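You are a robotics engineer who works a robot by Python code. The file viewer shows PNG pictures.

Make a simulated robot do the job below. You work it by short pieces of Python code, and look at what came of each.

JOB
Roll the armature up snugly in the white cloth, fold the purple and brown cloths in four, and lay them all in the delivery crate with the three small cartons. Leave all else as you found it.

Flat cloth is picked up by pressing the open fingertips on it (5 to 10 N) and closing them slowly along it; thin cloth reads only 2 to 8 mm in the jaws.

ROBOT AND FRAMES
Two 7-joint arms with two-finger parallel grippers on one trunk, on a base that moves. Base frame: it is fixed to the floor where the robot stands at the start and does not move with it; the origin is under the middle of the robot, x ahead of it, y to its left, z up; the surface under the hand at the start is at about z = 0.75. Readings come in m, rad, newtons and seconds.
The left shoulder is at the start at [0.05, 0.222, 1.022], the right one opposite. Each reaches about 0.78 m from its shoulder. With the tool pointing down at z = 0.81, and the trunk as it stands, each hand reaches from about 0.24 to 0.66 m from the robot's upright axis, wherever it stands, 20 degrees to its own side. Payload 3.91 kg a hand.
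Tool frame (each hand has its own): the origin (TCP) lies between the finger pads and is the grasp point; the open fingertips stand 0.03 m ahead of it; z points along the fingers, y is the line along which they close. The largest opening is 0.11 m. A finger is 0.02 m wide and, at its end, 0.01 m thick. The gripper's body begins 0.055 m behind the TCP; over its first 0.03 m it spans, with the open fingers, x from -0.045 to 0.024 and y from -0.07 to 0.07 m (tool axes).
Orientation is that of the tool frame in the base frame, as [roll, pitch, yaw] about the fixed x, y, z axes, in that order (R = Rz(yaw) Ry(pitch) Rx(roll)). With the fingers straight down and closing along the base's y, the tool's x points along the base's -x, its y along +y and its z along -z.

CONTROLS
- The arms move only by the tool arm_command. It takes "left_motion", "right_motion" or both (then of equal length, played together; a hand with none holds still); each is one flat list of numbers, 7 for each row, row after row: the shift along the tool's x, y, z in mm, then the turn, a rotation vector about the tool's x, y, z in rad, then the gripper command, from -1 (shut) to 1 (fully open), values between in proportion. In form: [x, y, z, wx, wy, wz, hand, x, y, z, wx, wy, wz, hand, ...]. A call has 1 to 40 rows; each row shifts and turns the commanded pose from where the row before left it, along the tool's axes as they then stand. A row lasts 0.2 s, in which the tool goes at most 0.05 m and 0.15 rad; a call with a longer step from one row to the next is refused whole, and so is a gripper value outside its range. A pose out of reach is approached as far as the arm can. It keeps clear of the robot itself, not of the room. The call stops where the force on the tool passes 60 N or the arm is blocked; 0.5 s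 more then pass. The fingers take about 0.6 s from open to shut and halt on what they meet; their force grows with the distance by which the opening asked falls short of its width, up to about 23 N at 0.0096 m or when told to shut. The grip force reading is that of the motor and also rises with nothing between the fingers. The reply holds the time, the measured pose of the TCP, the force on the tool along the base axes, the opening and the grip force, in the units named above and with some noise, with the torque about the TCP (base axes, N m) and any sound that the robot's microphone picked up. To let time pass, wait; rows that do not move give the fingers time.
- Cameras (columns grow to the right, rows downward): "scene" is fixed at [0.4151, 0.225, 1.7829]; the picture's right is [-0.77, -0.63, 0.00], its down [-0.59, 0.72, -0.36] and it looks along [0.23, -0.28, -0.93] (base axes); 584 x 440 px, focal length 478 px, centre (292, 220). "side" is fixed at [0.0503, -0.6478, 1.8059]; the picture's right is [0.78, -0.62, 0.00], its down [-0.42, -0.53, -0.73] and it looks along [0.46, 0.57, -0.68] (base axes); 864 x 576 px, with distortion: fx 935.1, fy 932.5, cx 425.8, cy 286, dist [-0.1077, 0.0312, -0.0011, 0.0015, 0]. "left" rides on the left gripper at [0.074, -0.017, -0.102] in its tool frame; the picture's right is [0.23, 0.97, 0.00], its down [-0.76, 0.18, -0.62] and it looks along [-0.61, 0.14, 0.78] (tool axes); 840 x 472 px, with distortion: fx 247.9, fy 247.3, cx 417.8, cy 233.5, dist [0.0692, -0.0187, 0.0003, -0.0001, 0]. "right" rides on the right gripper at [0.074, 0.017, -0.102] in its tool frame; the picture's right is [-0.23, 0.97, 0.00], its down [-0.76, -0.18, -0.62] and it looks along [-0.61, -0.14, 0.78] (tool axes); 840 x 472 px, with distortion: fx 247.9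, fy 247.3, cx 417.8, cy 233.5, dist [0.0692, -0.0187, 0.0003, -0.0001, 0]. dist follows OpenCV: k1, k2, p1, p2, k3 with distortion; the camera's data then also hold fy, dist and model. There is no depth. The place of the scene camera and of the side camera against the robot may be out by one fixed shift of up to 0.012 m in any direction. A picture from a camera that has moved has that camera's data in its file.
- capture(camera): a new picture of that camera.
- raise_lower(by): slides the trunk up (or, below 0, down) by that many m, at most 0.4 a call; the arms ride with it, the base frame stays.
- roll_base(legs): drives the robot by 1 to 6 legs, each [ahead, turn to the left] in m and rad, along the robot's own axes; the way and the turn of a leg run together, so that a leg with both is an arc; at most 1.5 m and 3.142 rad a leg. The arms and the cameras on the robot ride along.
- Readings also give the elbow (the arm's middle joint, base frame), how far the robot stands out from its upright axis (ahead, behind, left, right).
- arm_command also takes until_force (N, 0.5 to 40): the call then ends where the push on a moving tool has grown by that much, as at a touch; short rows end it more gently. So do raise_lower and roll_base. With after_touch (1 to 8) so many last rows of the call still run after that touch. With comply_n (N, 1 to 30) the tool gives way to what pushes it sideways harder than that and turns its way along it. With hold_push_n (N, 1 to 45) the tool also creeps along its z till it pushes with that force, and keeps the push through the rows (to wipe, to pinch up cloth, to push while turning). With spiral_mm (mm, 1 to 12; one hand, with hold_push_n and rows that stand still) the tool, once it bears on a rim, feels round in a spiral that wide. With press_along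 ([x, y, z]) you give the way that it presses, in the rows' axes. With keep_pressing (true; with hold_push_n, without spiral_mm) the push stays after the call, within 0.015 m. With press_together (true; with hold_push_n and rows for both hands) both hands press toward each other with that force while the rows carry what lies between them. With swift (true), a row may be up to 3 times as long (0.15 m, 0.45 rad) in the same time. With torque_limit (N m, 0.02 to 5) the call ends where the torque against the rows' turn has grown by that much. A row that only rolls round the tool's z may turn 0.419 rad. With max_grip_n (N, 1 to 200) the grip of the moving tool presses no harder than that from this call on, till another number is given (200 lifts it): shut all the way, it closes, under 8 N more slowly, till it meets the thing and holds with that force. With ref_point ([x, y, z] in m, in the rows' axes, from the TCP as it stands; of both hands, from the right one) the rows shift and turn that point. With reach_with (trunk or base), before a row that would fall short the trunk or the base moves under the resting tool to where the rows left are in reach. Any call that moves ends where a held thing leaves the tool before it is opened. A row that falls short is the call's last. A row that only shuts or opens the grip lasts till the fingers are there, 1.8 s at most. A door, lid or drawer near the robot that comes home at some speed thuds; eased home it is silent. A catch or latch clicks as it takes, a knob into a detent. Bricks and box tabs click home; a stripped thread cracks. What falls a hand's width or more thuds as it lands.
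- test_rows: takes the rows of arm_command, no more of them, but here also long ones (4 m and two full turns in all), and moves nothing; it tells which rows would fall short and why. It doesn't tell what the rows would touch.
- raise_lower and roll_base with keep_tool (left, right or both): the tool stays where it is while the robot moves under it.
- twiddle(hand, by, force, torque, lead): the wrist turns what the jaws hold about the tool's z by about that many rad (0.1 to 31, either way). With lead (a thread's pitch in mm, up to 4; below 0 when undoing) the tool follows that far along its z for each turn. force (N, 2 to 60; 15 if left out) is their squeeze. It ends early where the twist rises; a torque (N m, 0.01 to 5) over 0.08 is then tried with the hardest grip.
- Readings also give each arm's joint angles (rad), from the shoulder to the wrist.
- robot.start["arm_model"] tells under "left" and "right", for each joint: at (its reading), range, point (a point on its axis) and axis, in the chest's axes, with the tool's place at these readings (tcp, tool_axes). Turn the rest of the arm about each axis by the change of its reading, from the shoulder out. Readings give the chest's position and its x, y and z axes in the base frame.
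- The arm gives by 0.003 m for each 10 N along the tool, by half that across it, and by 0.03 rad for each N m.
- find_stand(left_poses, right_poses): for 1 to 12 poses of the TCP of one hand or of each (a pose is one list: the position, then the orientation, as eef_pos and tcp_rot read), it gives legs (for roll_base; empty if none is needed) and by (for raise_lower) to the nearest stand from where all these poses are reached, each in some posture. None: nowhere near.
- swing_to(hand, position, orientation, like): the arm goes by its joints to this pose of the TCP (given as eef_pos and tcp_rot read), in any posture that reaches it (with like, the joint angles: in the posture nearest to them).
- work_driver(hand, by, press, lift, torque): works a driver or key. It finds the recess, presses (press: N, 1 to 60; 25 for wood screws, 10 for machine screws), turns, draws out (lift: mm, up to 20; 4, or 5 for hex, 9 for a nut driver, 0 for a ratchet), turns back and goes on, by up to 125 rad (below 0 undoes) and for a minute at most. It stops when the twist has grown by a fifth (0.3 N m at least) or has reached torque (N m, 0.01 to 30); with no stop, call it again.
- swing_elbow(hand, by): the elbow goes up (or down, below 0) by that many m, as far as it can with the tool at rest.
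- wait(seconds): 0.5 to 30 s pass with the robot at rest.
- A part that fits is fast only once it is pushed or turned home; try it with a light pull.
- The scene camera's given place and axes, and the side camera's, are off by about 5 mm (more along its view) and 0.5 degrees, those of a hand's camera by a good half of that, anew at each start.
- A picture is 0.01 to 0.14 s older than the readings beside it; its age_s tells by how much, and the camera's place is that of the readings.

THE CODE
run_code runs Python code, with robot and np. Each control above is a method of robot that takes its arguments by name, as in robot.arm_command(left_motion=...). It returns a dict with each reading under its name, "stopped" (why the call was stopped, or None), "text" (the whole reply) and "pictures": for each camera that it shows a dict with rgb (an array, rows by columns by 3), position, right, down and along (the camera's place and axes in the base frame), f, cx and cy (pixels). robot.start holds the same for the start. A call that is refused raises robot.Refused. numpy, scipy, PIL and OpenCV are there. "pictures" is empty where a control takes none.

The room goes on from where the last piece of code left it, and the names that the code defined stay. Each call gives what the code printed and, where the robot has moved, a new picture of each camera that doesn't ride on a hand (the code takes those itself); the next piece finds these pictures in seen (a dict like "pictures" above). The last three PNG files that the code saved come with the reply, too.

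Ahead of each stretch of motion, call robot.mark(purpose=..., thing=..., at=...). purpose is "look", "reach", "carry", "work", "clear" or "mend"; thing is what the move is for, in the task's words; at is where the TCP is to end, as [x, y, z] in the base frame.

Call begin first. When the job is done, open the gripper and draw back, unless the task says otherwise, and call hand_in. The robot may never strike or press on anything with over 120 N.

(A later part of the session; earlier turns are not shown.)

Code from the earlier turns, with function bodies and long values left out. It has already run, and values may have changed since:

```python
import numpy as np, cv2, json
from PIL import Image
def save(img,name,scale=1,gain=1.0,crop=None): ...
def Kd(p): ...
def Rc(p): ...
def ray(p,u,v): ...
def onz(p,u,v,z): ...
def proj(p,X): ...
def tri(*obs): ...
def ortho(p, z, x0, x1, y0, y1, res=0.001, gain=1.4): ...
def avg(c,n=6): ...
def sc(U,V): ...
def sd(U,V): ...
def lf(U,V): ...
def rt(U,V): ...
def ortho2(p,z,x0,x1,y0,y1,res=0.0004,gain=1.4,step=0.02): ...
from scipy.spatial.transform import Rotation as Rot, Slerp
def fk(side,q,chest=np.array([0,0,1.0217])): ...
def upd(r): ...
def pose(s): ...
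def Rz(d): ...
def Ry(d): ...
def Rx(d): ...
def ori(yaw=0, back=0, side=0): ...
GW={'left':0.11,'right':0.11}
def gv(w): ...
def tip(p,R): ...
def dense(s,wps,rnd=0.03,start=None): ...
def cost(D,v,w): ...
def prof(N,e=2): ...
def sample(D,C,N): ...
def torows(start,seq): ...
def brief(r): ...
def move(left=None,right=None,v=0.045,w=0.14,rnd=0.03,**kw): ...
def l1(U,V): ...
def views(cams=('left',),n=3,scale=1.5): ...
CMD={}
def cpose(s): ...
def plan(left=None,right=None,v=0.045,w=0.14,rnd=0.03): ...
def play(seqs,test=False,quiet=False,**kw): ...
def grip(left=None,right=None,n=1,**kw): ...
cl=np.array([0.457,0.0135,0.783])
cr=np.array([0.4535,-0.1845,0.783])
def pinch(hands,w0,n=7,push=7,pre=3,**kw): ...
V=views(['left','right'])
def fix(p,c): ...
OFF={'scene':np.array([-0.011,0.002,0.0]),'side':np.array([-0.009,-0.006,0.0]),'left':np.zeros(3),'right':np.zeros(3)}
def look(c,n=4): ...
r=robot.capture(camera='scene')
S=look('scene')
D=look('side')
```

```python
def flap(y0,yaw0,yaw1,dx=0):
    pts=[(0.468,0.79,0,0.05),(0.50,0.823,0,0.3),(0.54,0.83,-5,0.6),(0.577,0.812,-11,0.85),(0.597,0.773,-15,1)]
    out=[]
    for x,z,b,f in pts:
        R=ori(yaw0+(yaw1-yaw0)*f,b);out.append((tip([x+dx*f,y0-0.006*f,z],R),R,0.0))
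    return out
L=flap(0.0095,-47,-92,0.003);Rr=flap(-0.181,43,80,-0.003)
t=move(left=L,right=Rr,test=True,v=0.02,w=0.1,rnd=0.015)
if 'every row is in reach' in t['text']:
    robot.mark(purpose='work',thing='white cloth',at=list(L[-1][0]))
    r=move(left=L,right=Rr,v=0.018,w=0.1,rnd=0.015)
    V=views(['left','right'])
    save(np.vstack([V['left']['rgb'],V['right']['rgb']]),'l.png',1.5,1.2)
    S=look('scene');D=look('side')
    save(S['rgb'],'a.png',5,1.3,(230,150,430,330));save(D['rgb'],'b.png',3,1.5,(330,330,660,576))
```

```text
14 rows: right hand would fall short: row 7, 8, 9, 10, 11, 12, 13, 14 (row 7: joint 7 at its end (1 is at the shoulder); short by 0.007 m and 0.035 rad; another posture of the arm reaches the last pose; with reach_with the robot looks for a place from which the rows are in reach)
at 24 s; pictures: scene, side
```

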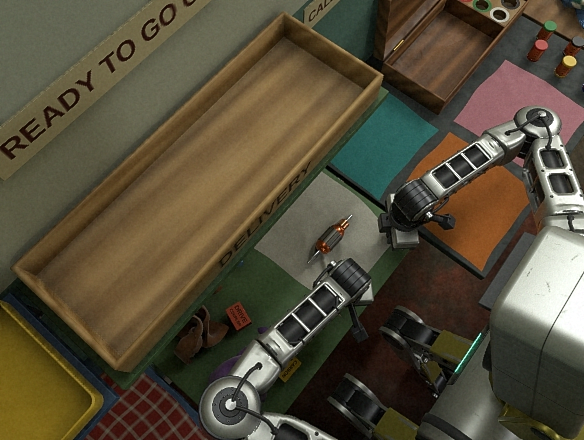

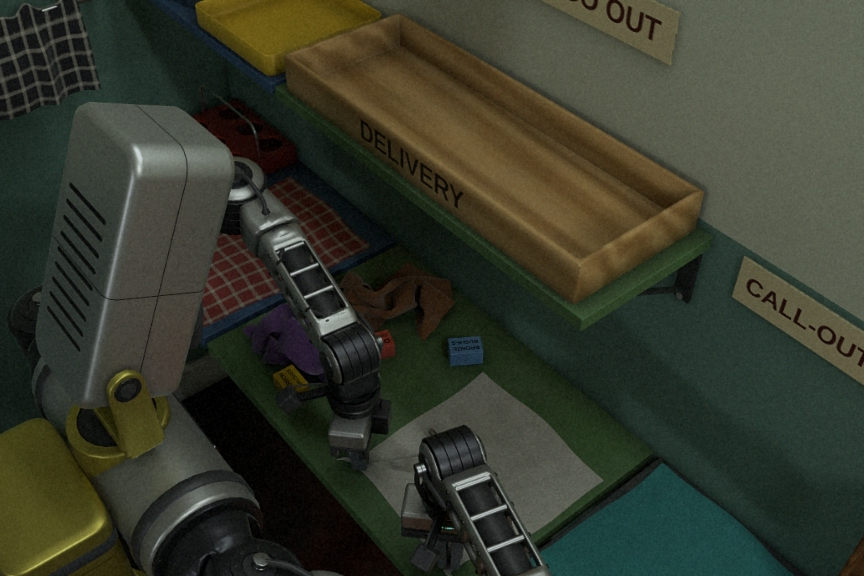

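```python
for y1 in (60,55,50,45):
    Rr=flap(-0.181,43,y1,-0.003)
    t=move(left=L,right=Rr,test=True,v=0.02,w=0.1,rnd=0.015)
    if 'every row is in reach' in t['text']:break
print(y1)
if 'every row is in reach' in t['text']:
    robot.mark(purpose='work',thing='white cloth',at=list(L[-1][0]))
    r=move(left=L,right=Rr,v=0.018,w=0.1,rnd=0.015)
    V=views(['left','right'])
    save(np.vstack([V['left']['rgb'],V['right']['rgb']]),'l.png',1.5,1.2)
    S=look('scene');D=look('side')
    save(S['rgb'],'a.png',5,1.3,(230,150,430,330));save(D['rgb'],'b.png',3,1.5,(330,330,660,576))
```

```text
14 rows: right hand would fall short: row 9, 10, 11, 12, 13, 14 (row 9: joint 7 at its end (1 is at the shoulder); short by 0.014 m and 0.035 rad; another posture of the arm reaches the last pose; with reach_with the robot looks for a place from which the rows are in reach)
14 rows: right hand would fall short: row 10, 11, 12, 13, 14 (row 10: joint 7 at its end (1 is at the shoulder); short by 0.017 m and 0.052 rad; another posture of the arm reaches the last pose; with reach_with the robot looks for a place from which the rows are in reach)
14 rows: right hand would fall short: row 10, 11, 12, 13, 14 (row 10: joint 7 at its end (1 is at the shoulder); short by 0.007 m and 0.017 rad; another posture of the arm reaches the last pose; with reach_with the robot looks for a place from which the rows are in reach)
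14 rows: right hand would fall short: row 11, 12, 13, 14 (row 11: joint 7 at its end (1 is at the shoulder); short by 0.005 m and 0.017 rad; another posture of the arm reaches the last pose; with reach_with the robot looks for a place from which the rows are in reach)
45
at 24 s; pictures: scene, side
```

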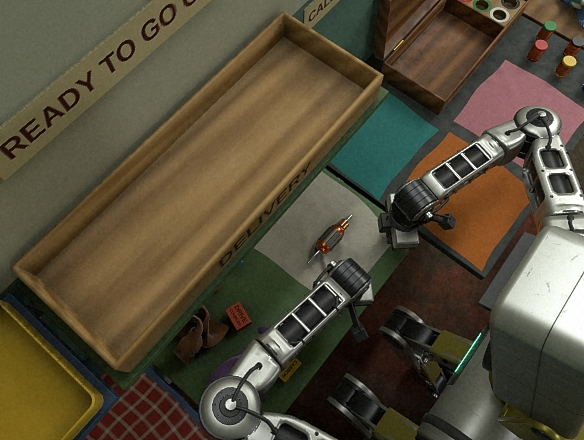

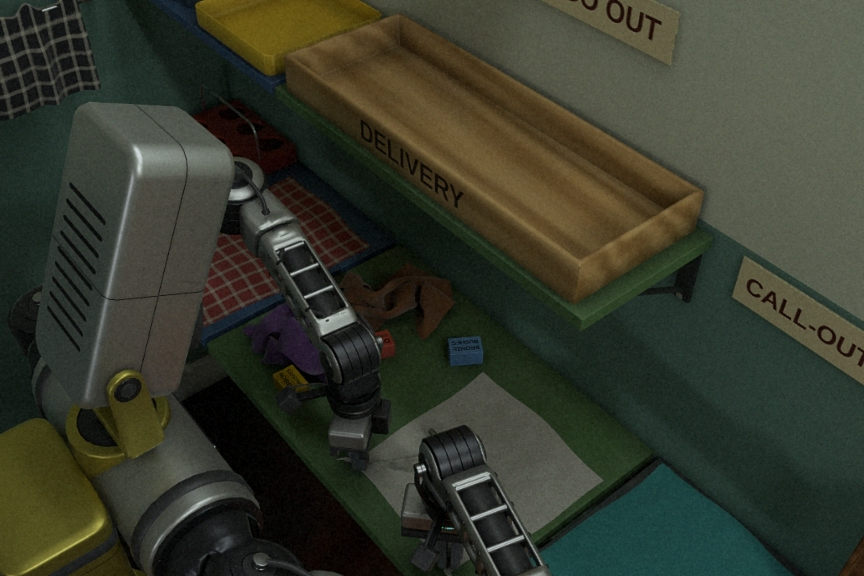

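```python
for y1 in (38,33,28,20):
    Rr=flap(-0.181,43,y1,-0.003)
    t=move(left=L,right=Rr,test=True,v=0.02,w=0.1,rnd=0.015)
    if 'every row is in reach' in t['text']:break
print(y1)
if 'every row is in reach' in t['text']:
    robot.mark(purpose='work',thing='white cloth',at=list(L[-1][0]))
    r=move(left=L,right=Rr,v=0.018,w=0.1,rnd=0.015)
    V=views(['left','right'])
    save(np.vstack([V['left']['rgb'],V['right']['rgb']]),'l.png',1.5,1.2)
    S=look('scene');D=look('side')
    save(S['rgb'],'a.png',5,1.3,(230,150,430,330));save(D['rgb'],'b.png',3,1.5,(330,330,660,576))
```

```text
14 rows: every row is in reach
38
left [0.4701 0.0104 0.8146] z [-0.    0.01 -1.  ] x [-0.65  0.76  0.01] w 0.0023 g 18.1 F [-0.2, 0.6, -3.2] el [0.468, 0.294, 1.056] q [1.703, 0.307, -1.758, 1.955, 1.641, -1.393, 0.761]
right [ 0.4679 -0.1832  0.8135] z [-0.   -0.01 -1.  ] x [-0.74 -0.68  0.  ] w 0.0 g 18.2 F [-0.2, -1.6, -2.2] el [0.366, -0.451, 0.973] q [1.292, 0.937, -1.325, 2.243, -1.691, 1.691, -2.606]
t 24.5 stopped stopped in row 4 (right hand): the held thing left the tool; the commanded pose is now the measured one chest [0.1305, -0.0001, 1.0209] ["left joints allow a turn about the tool's z of: [3.665, -2.269]", "right joints allow a turn about the tool's z of: [5.585, -0.349]", 'stopped in row 4 (right hand): the held thing left the tool; the commanded pose is now the measured one']
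at 25 s; pictures: scene, side, l.png, a.png, b.png
```

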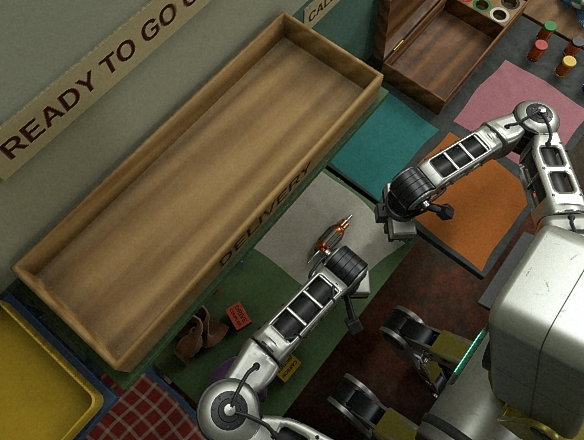

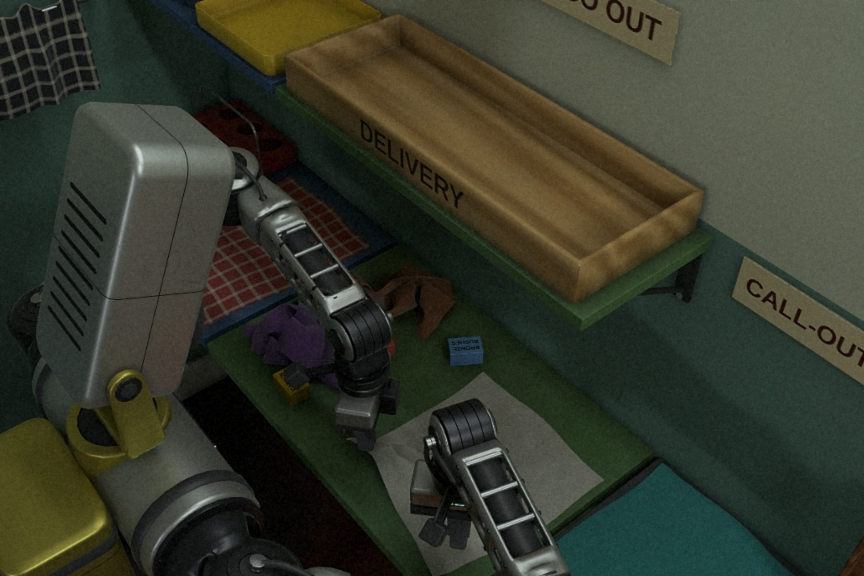

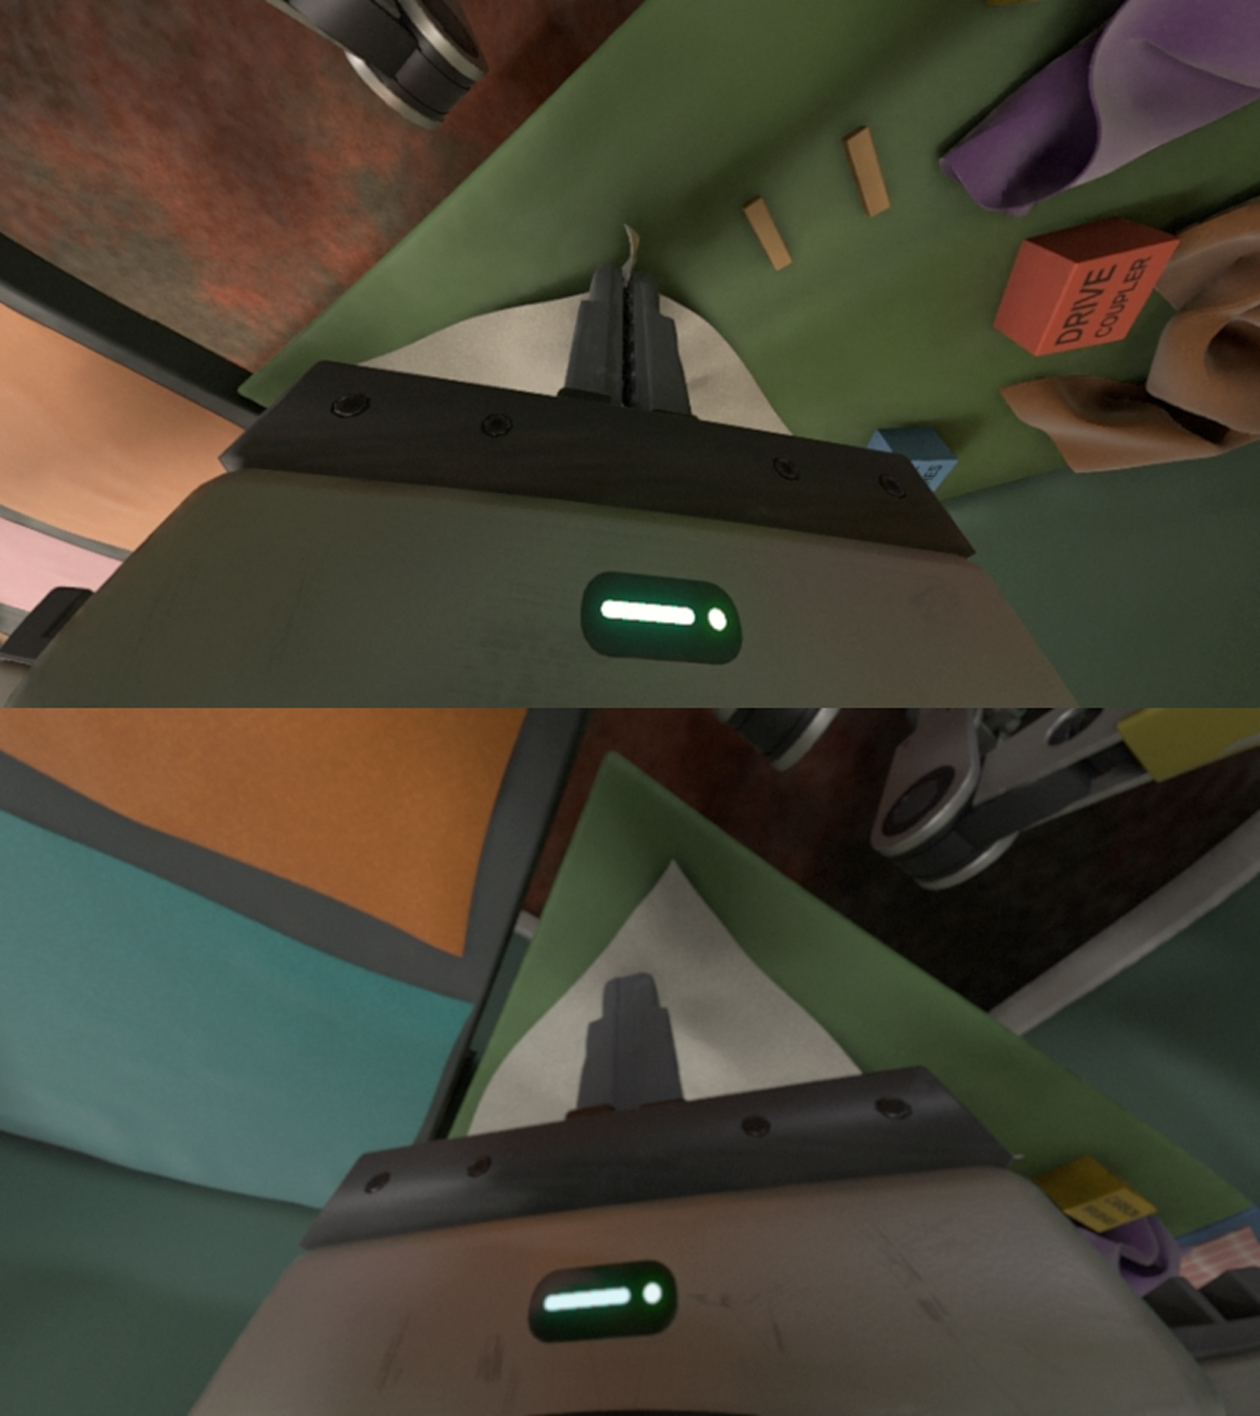

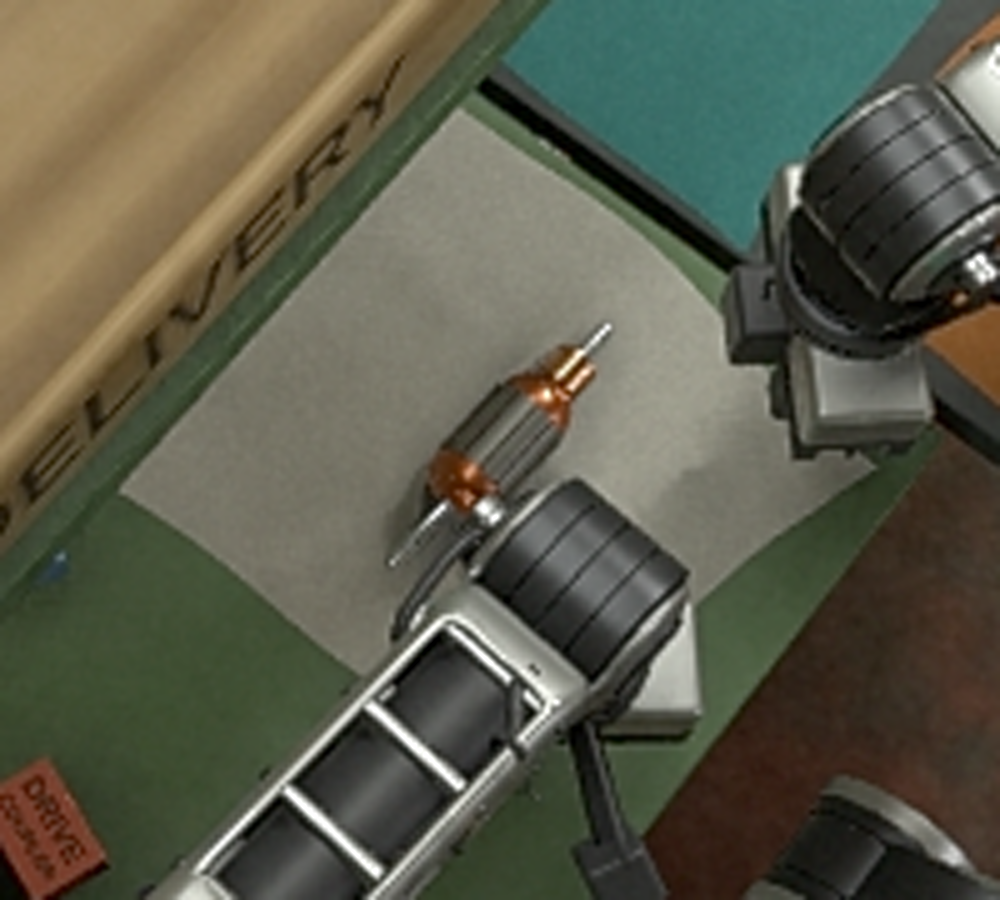

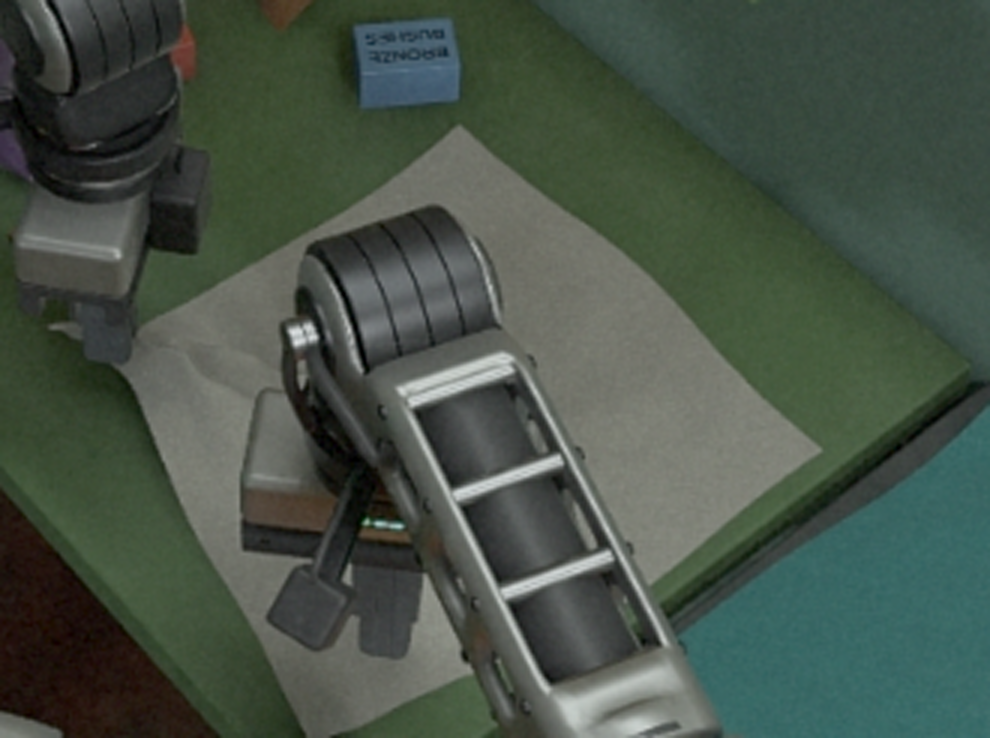

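```python
Image.fromarray(np.hstack([ortho2(V['right'],0.752,0.39,0.6,-0.26,-0.06),ortho2(S,0.752,0.39,0.6,-0.26,-0.06),ortho2(D,0.752,0.39,0.6,-0.26,-0.06)])).save('a.png')
```

```text
at 25 s; pictures: a.png
```

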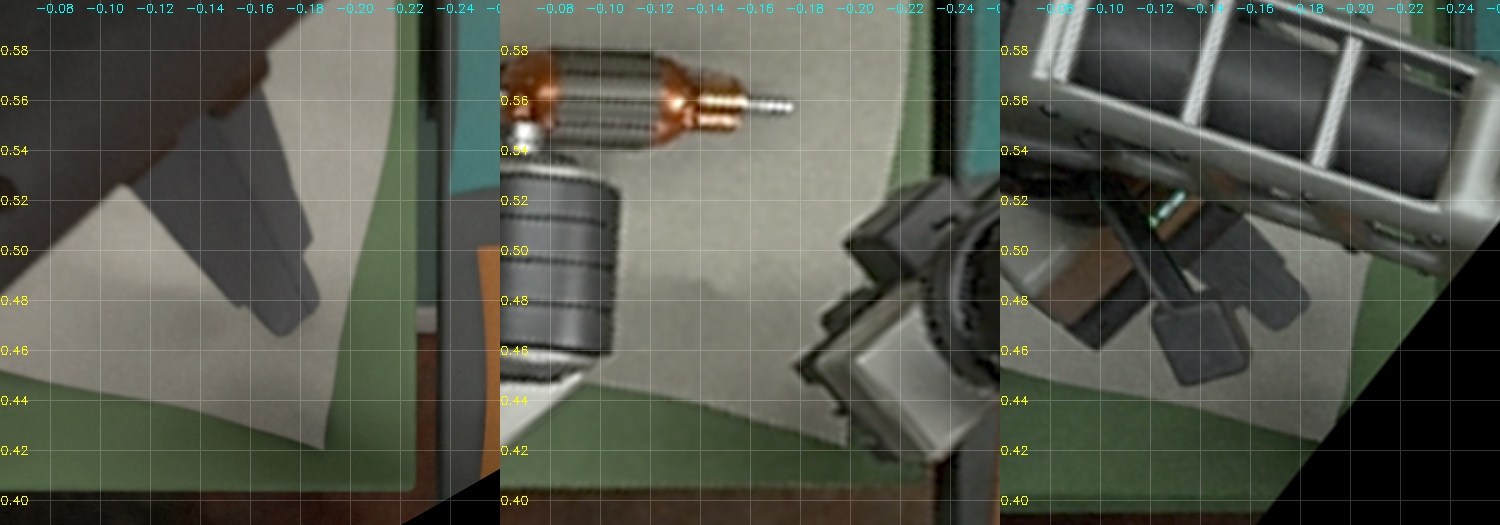

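```python
cr=np.array([0.4526,-0.1694,0.782])
robot.mark(purpose='mend',thing='white cloth',at=list(cr))
r=move(right=[(cr+[0,0,0.014],ori(31),0.046),(cr,)],v=0.012,rnd=0.008,quiet=True)
def pinch(hands,w0,n=6,push=6,pre=2,post=3,**kw):
    seqs={}
    for s in hands:
        p,R=cpose(s);w=w0[s] if isinstance(w0,dict) else w0
        seqs[s]=[(p,R,w)]*pre+[(p,R,w*(1-(i+1)/n)) for i in range(n)]+[(p,R,0.0)]*post
    return play(seqs,hold_push_n=push,**kw)
r=pinch(['right'],0.046)
V=views(['left','right'])
save(V['right']['rgb'],'l.png',4,1.3,(320,100,520,300))
```

```text
left [0.4696 0.0098 0.8147] z [-0.01  0.   -1.  ] x [-0.65  0.76  0.  ] w 0.0023 g 18.1 F [-0.8, -3.5, -3.4] el [0.468, 0.294, 1.055] q [1.702, 0.307, -1.756, 1.957, 1.639, -1.391, 0.761]
right [ 0.4526 -0.1681  0.7812] z [ 0.  0. -1.] x [-0.86 -0.52 -0.  ] w 0.0043 g 3.2 F [-1.2, 2.7, 5.2] el [0.368, -0.444, 0.954] q [1.208, 0.906, -1.37, 2.276, -1.798, 1.642, -2.344]
t 33.8 stopped None chest [0.1301, 0.0001, 1.0209] ["right joints allow a turn about the tool's z of: [5.411, -0.698]"]
at 34 s; pictures: scene, side, l.png
```

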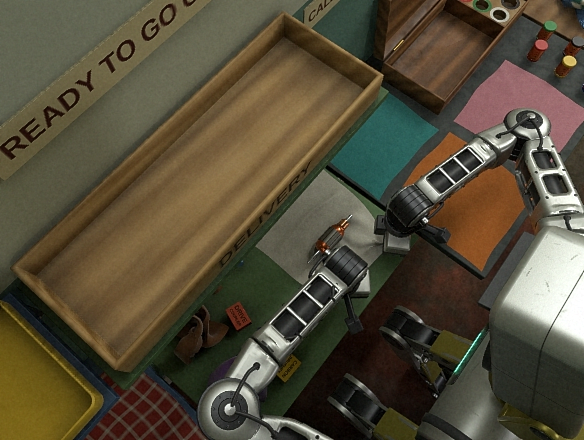

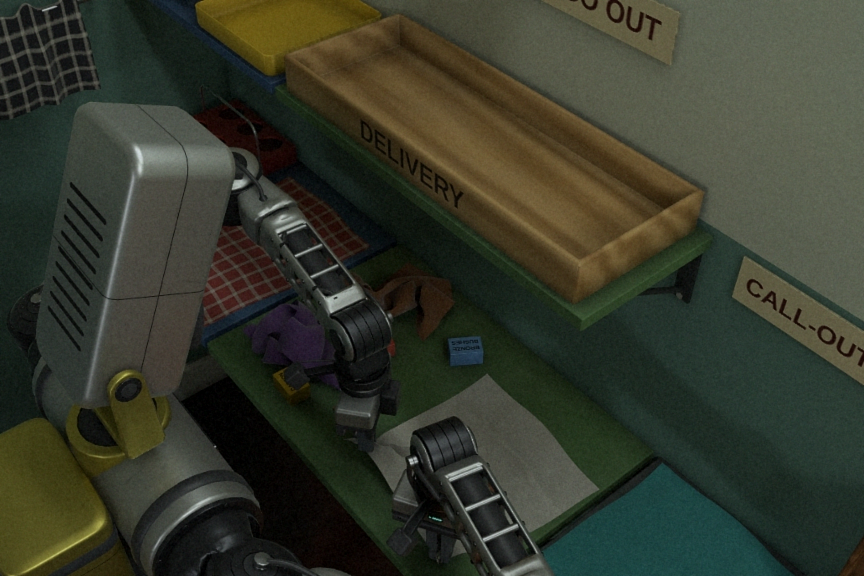

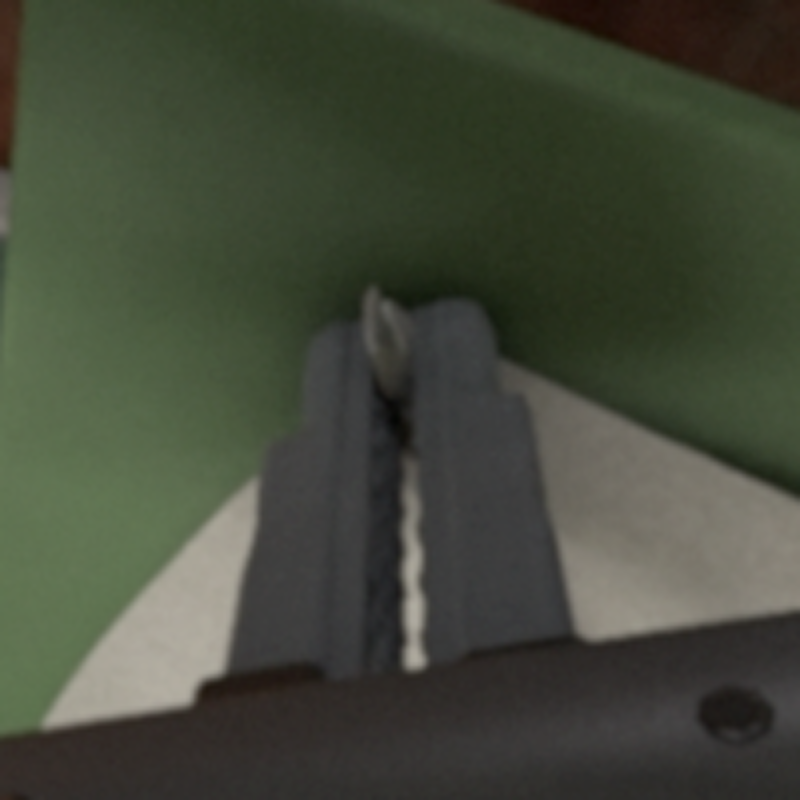

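```python
robot.mark(purpose='mend',thing='white cloth',at=list(cr))
r=grip(right=0.0)
print(r['text'])
V=views(['right'])
save(V['right']['rgb'],'l.png',4,1.3,(320,100,520,300))
```

```text
left [0.4696 0.0098 0.8147] z [-0. -0. -1.] x [-0.65  0.76  0.  ] w 0.0023 g 18.2 F [-0.8, -3.5, -3.3] el [0.468, 0.294, 1.055] q [1.702, 0.307, -1.756, 1.957, 1.639, -1.391, 0.761]
right [ 0.4526 -0.1681  0.7812] z [ 0.  0. -1.] x [-0.86 -0.52 -0.  ] w 0.0043 g 3.1 F [-1.1, 2.7, 5.1] el [0.368, -0.444, 0.954] q [1.208, 0.906, -1.37, 2.276, -1.798, 1.642, -2.344]
t 34.1 stopped None chest [0.1301, 0.0001, 1.021] ["right joints allow a turn about the tool's z of: [5.411, -0.698]"]
time: 34.1
left_eef_pos: [0.4696, 0.0098, 0.8147]
left_tcp_rot: [-3.138, -0.003, 2.272]
left_ft_force: [-0.8, -3.5, -3.3]
left_mean force: [-0.84, -3.56, -3.33]
left_torque: [-0.01, -0.04, -0.08]
left_width: 0.0023
left_gripper_force: 18.2
left_joint angles: [1.702, 0.307, -1.756, 1.957, 1.639, -1.391, 0.761]
left_elbow: [0.468, 0.294, 1.055]
right_eef_pos: [0.4526, -0.1681, 0.7812]
right_tcp_rot: [3.14, 0.004, -2.599]
right_ft_force: [-1.1, 2.7, 5.1]
right_mean force: [-1.17, 2.69, 5.17]
right_torque: [0.11, -0.21, 0.03]
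right_width: 0.0043
right_gripper_force: 3.1
right_joint angles: [1.208, 0.906, -1.37, 2.276, -1.798, 1.642, -2.344]
right_elbow: [0.368, -0.444, 0.954]
right joints allow a turn about the tool's z of: [5.411, -0.698]
trunk travel left (down, up): [-0.263, 0.22]
robot x, y, heading: [0.1333, 0.0009, 0.0]
stands out: [0.4, 0.29, 0.35, 0.51]
chest position: [0.1301, 0.0001, 1.021]
chest axes: [[1.0, 0.0, 0.0004], [0.0, 1.0, -0.0001], [-0.0004, 0.0001, 1.0]]
at 34 s; pictures: scene, side, l.png
```

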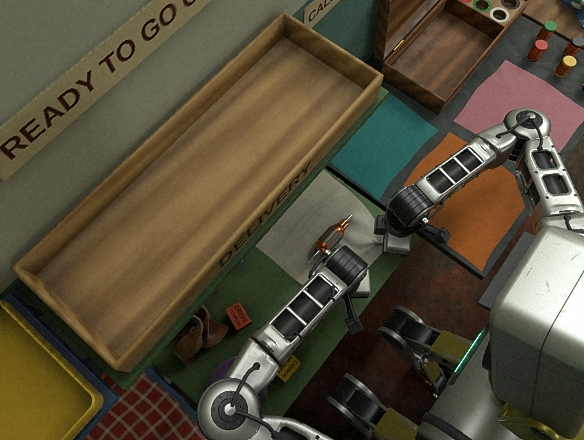

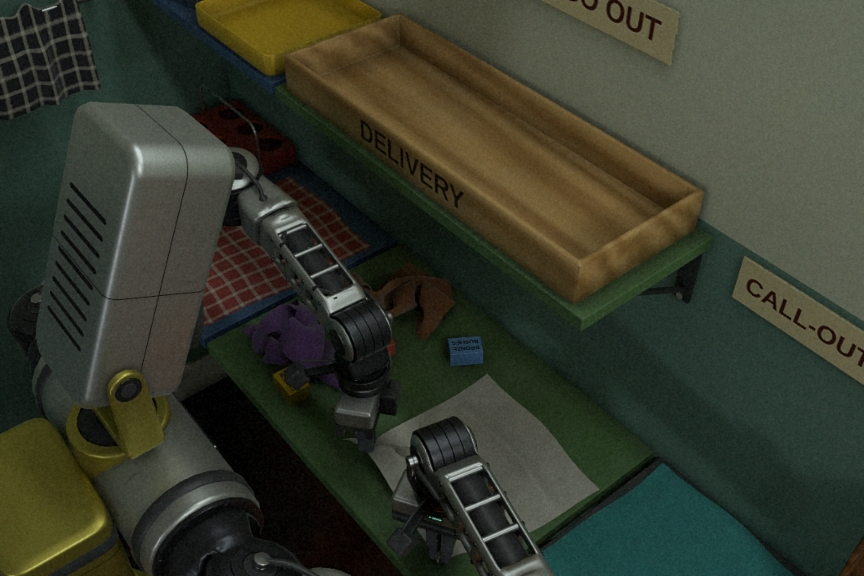

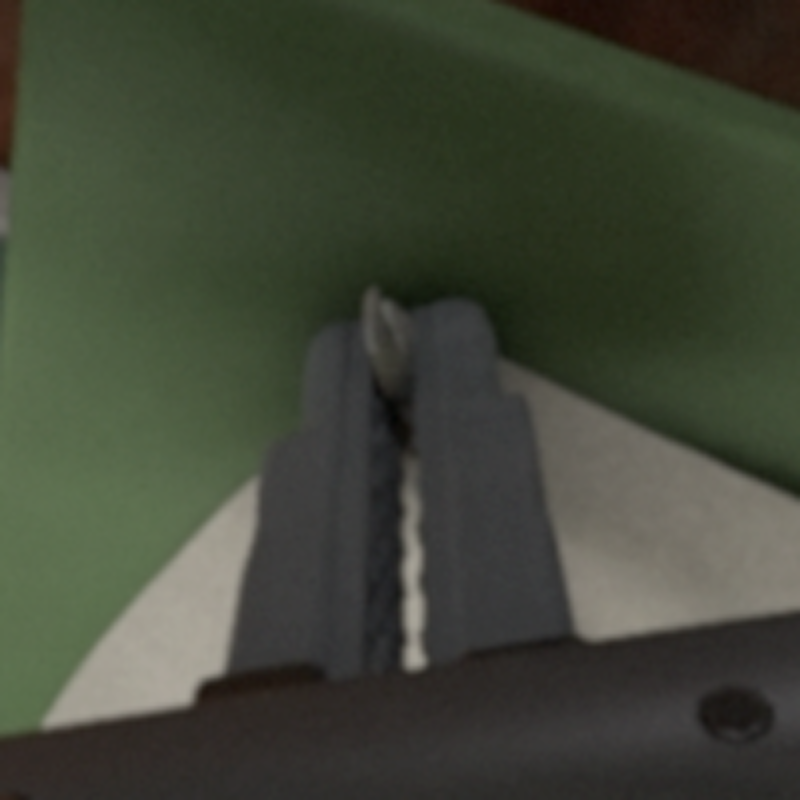

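```python
p,R=pose('right')
r=play({'right':[(p+[0,0,0.0012],R,0.0),(p+[0,0,0.0025],R,0.0),(p+[0,0,0.0025],R,0.0),(p+[0,0,0.0025],R,0.0)]})
CMD.pop('right',None)
V=views(['right'])
save(V['right']['rgb'],'l.png',4,1.3,(320,100,520,300))
```

```text
left [0.4698 0.0098 0.8147] z [-0.01  0.   -1.  ] x [-0.65  0.76  0.  ] w 0.0023 g 18.2 F [-0.8, -2.8, -2.8] el [0.468, 0.294, 1.055] q [1.702, 0.307, -1.756, 1.957, 1.641, -1.391, 0.761]
right [ 0.4528 -0.1679  0.7814] z [ 0.01  0.   -1.  ] x [-0.86 -0.52 -0.01] w 0.002 g 22.5 F [-0.7, 2.9, -0.7] el [0.368, -0.444, 0.954] q [1.208, 0.906, -1.37, 2.279, -1.799, 1.641, -2.344]
t 35.0 stopped None chest [0.1303, 0.0001, 1.0209] ["right joints allow a turn about the tool's z of: [5.411, -0.698]"]
at 35 s; pictures: scene, side, l.png
```

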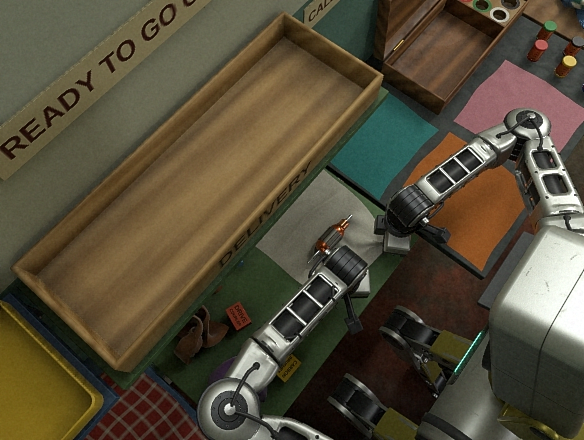

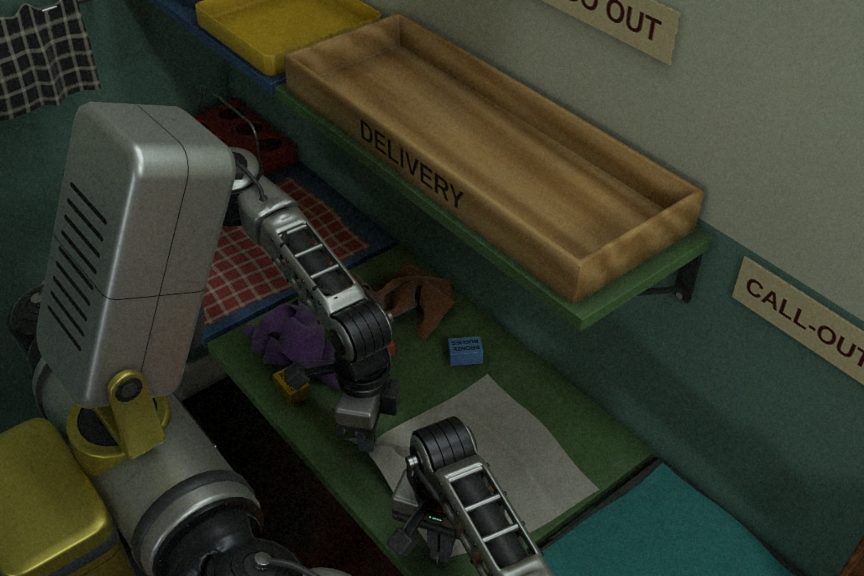

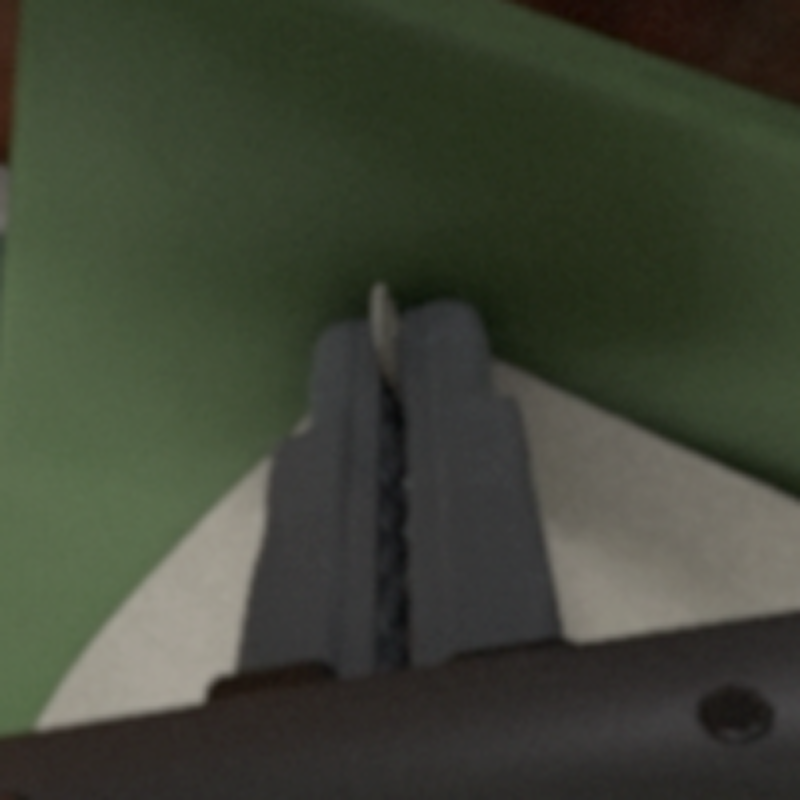

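```python
S=look('scene');D=look('side')
Image.fromarray(np.hstack([ortho2(S,0.771,0.39,0.76,-0.26,0.08,0.0005),ortho2(D,0.752,0.39,0.76,-0.26,0.08,0.0005)])).save('a.png')
```

```text
at 35 s; pictures: a.png
```

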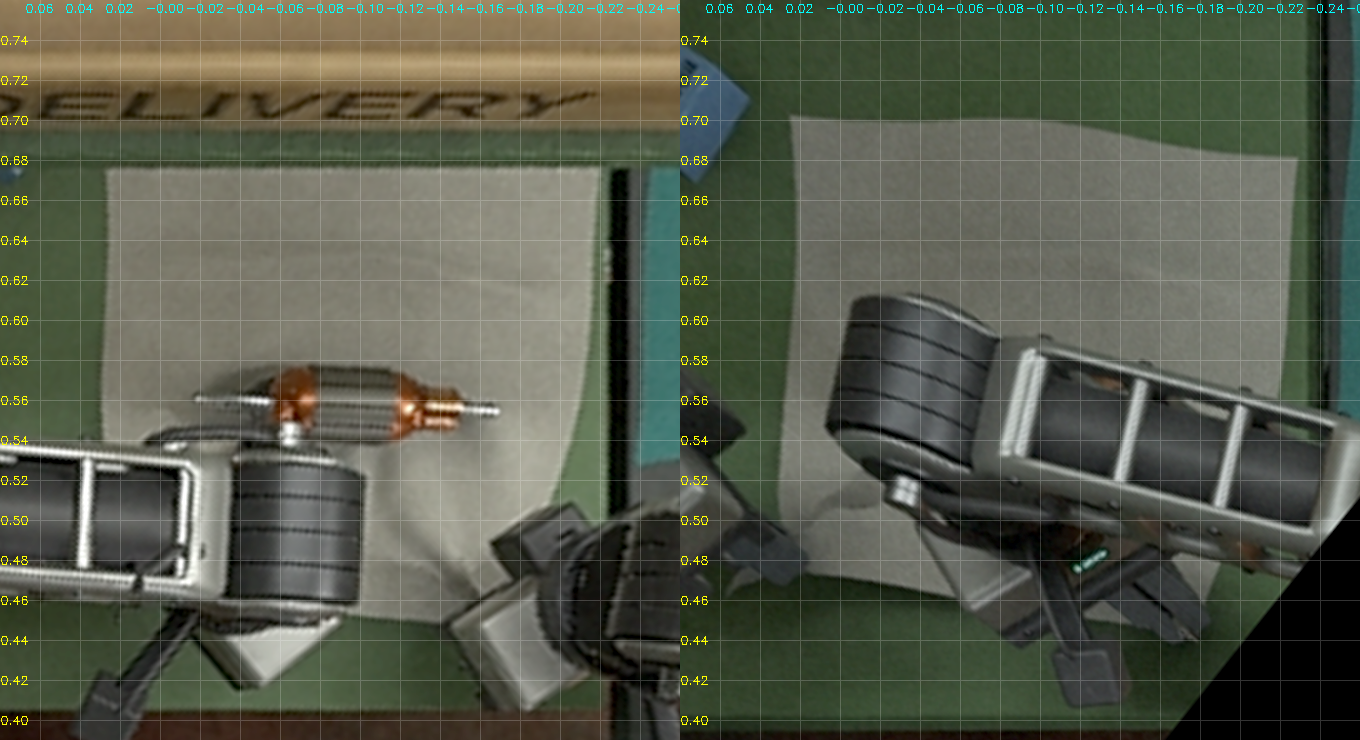

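```python
L=flap(0.0095,-47,-92,0.003)[1:]
Rr=flap(-0.178,33,38,-0.001);Rr[0]=(Rr[0][0]+[0,0.005,0],)+Rr[0][1:]
L=[(pose('left')[0]+[0.004,0,0.008],None,0.0)]+L
sq=plan(L,Rr,v=0.018,w=0.1,rnd=0.015)
t=play(sq,test=True)
if 'every row is in reach' in t['text']:
    robot.mark(purpose='work',thing='white cloth',at=list(L[-1][0]))
    r=play(sq)
    V=views(['left','right'])
    save(np.vstack([V['left']['rgb'],V['right']['rgb']]),'l.png',1.5,1.2)
    S=look('scene');D=look('side')
    save(S['rgb'],'a.png',5,1.3,(230,150,430,330));save(D['rgb'],'b.png',3,1.5,(330,330,660,576))
```

```text
14 rows: every row is in reach
left [0.607  0.002  0.8025] z [-0.26 -0.01 -0.97] x [ 0.03  1.   -0.02] w 0.0023 g 18.5 F [-1.7, -4.8, -0.1] el [0.478, 0.23, 1.01] q [1.538, 0.093, -1.648, 1.066, 1.805, -1.625, -0.634]
right [ 0.6038 -0.1835  0.8007] z [-0.26  0.01 -0.97] x [-0.76 -0.62  0.2 ] w 0.002 g 22.8 F [0.7, 7.0, -1.3] el [0.434, -0.373, 0.977] q [1.382, 0.595, -1.398, 1.389, -1.543, 1.787, -3.005]
t 38.3 stopped None chest [0.1304, -0.0, 1.0215] ["left joints allow a turn about the tool's z of: [2.269, -3.665]", "right joints allow a turn about the tool's z of: [5.934, 0.0]"]
at 38 s; pictures: scene, side, l.png, a.png, b.png
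```

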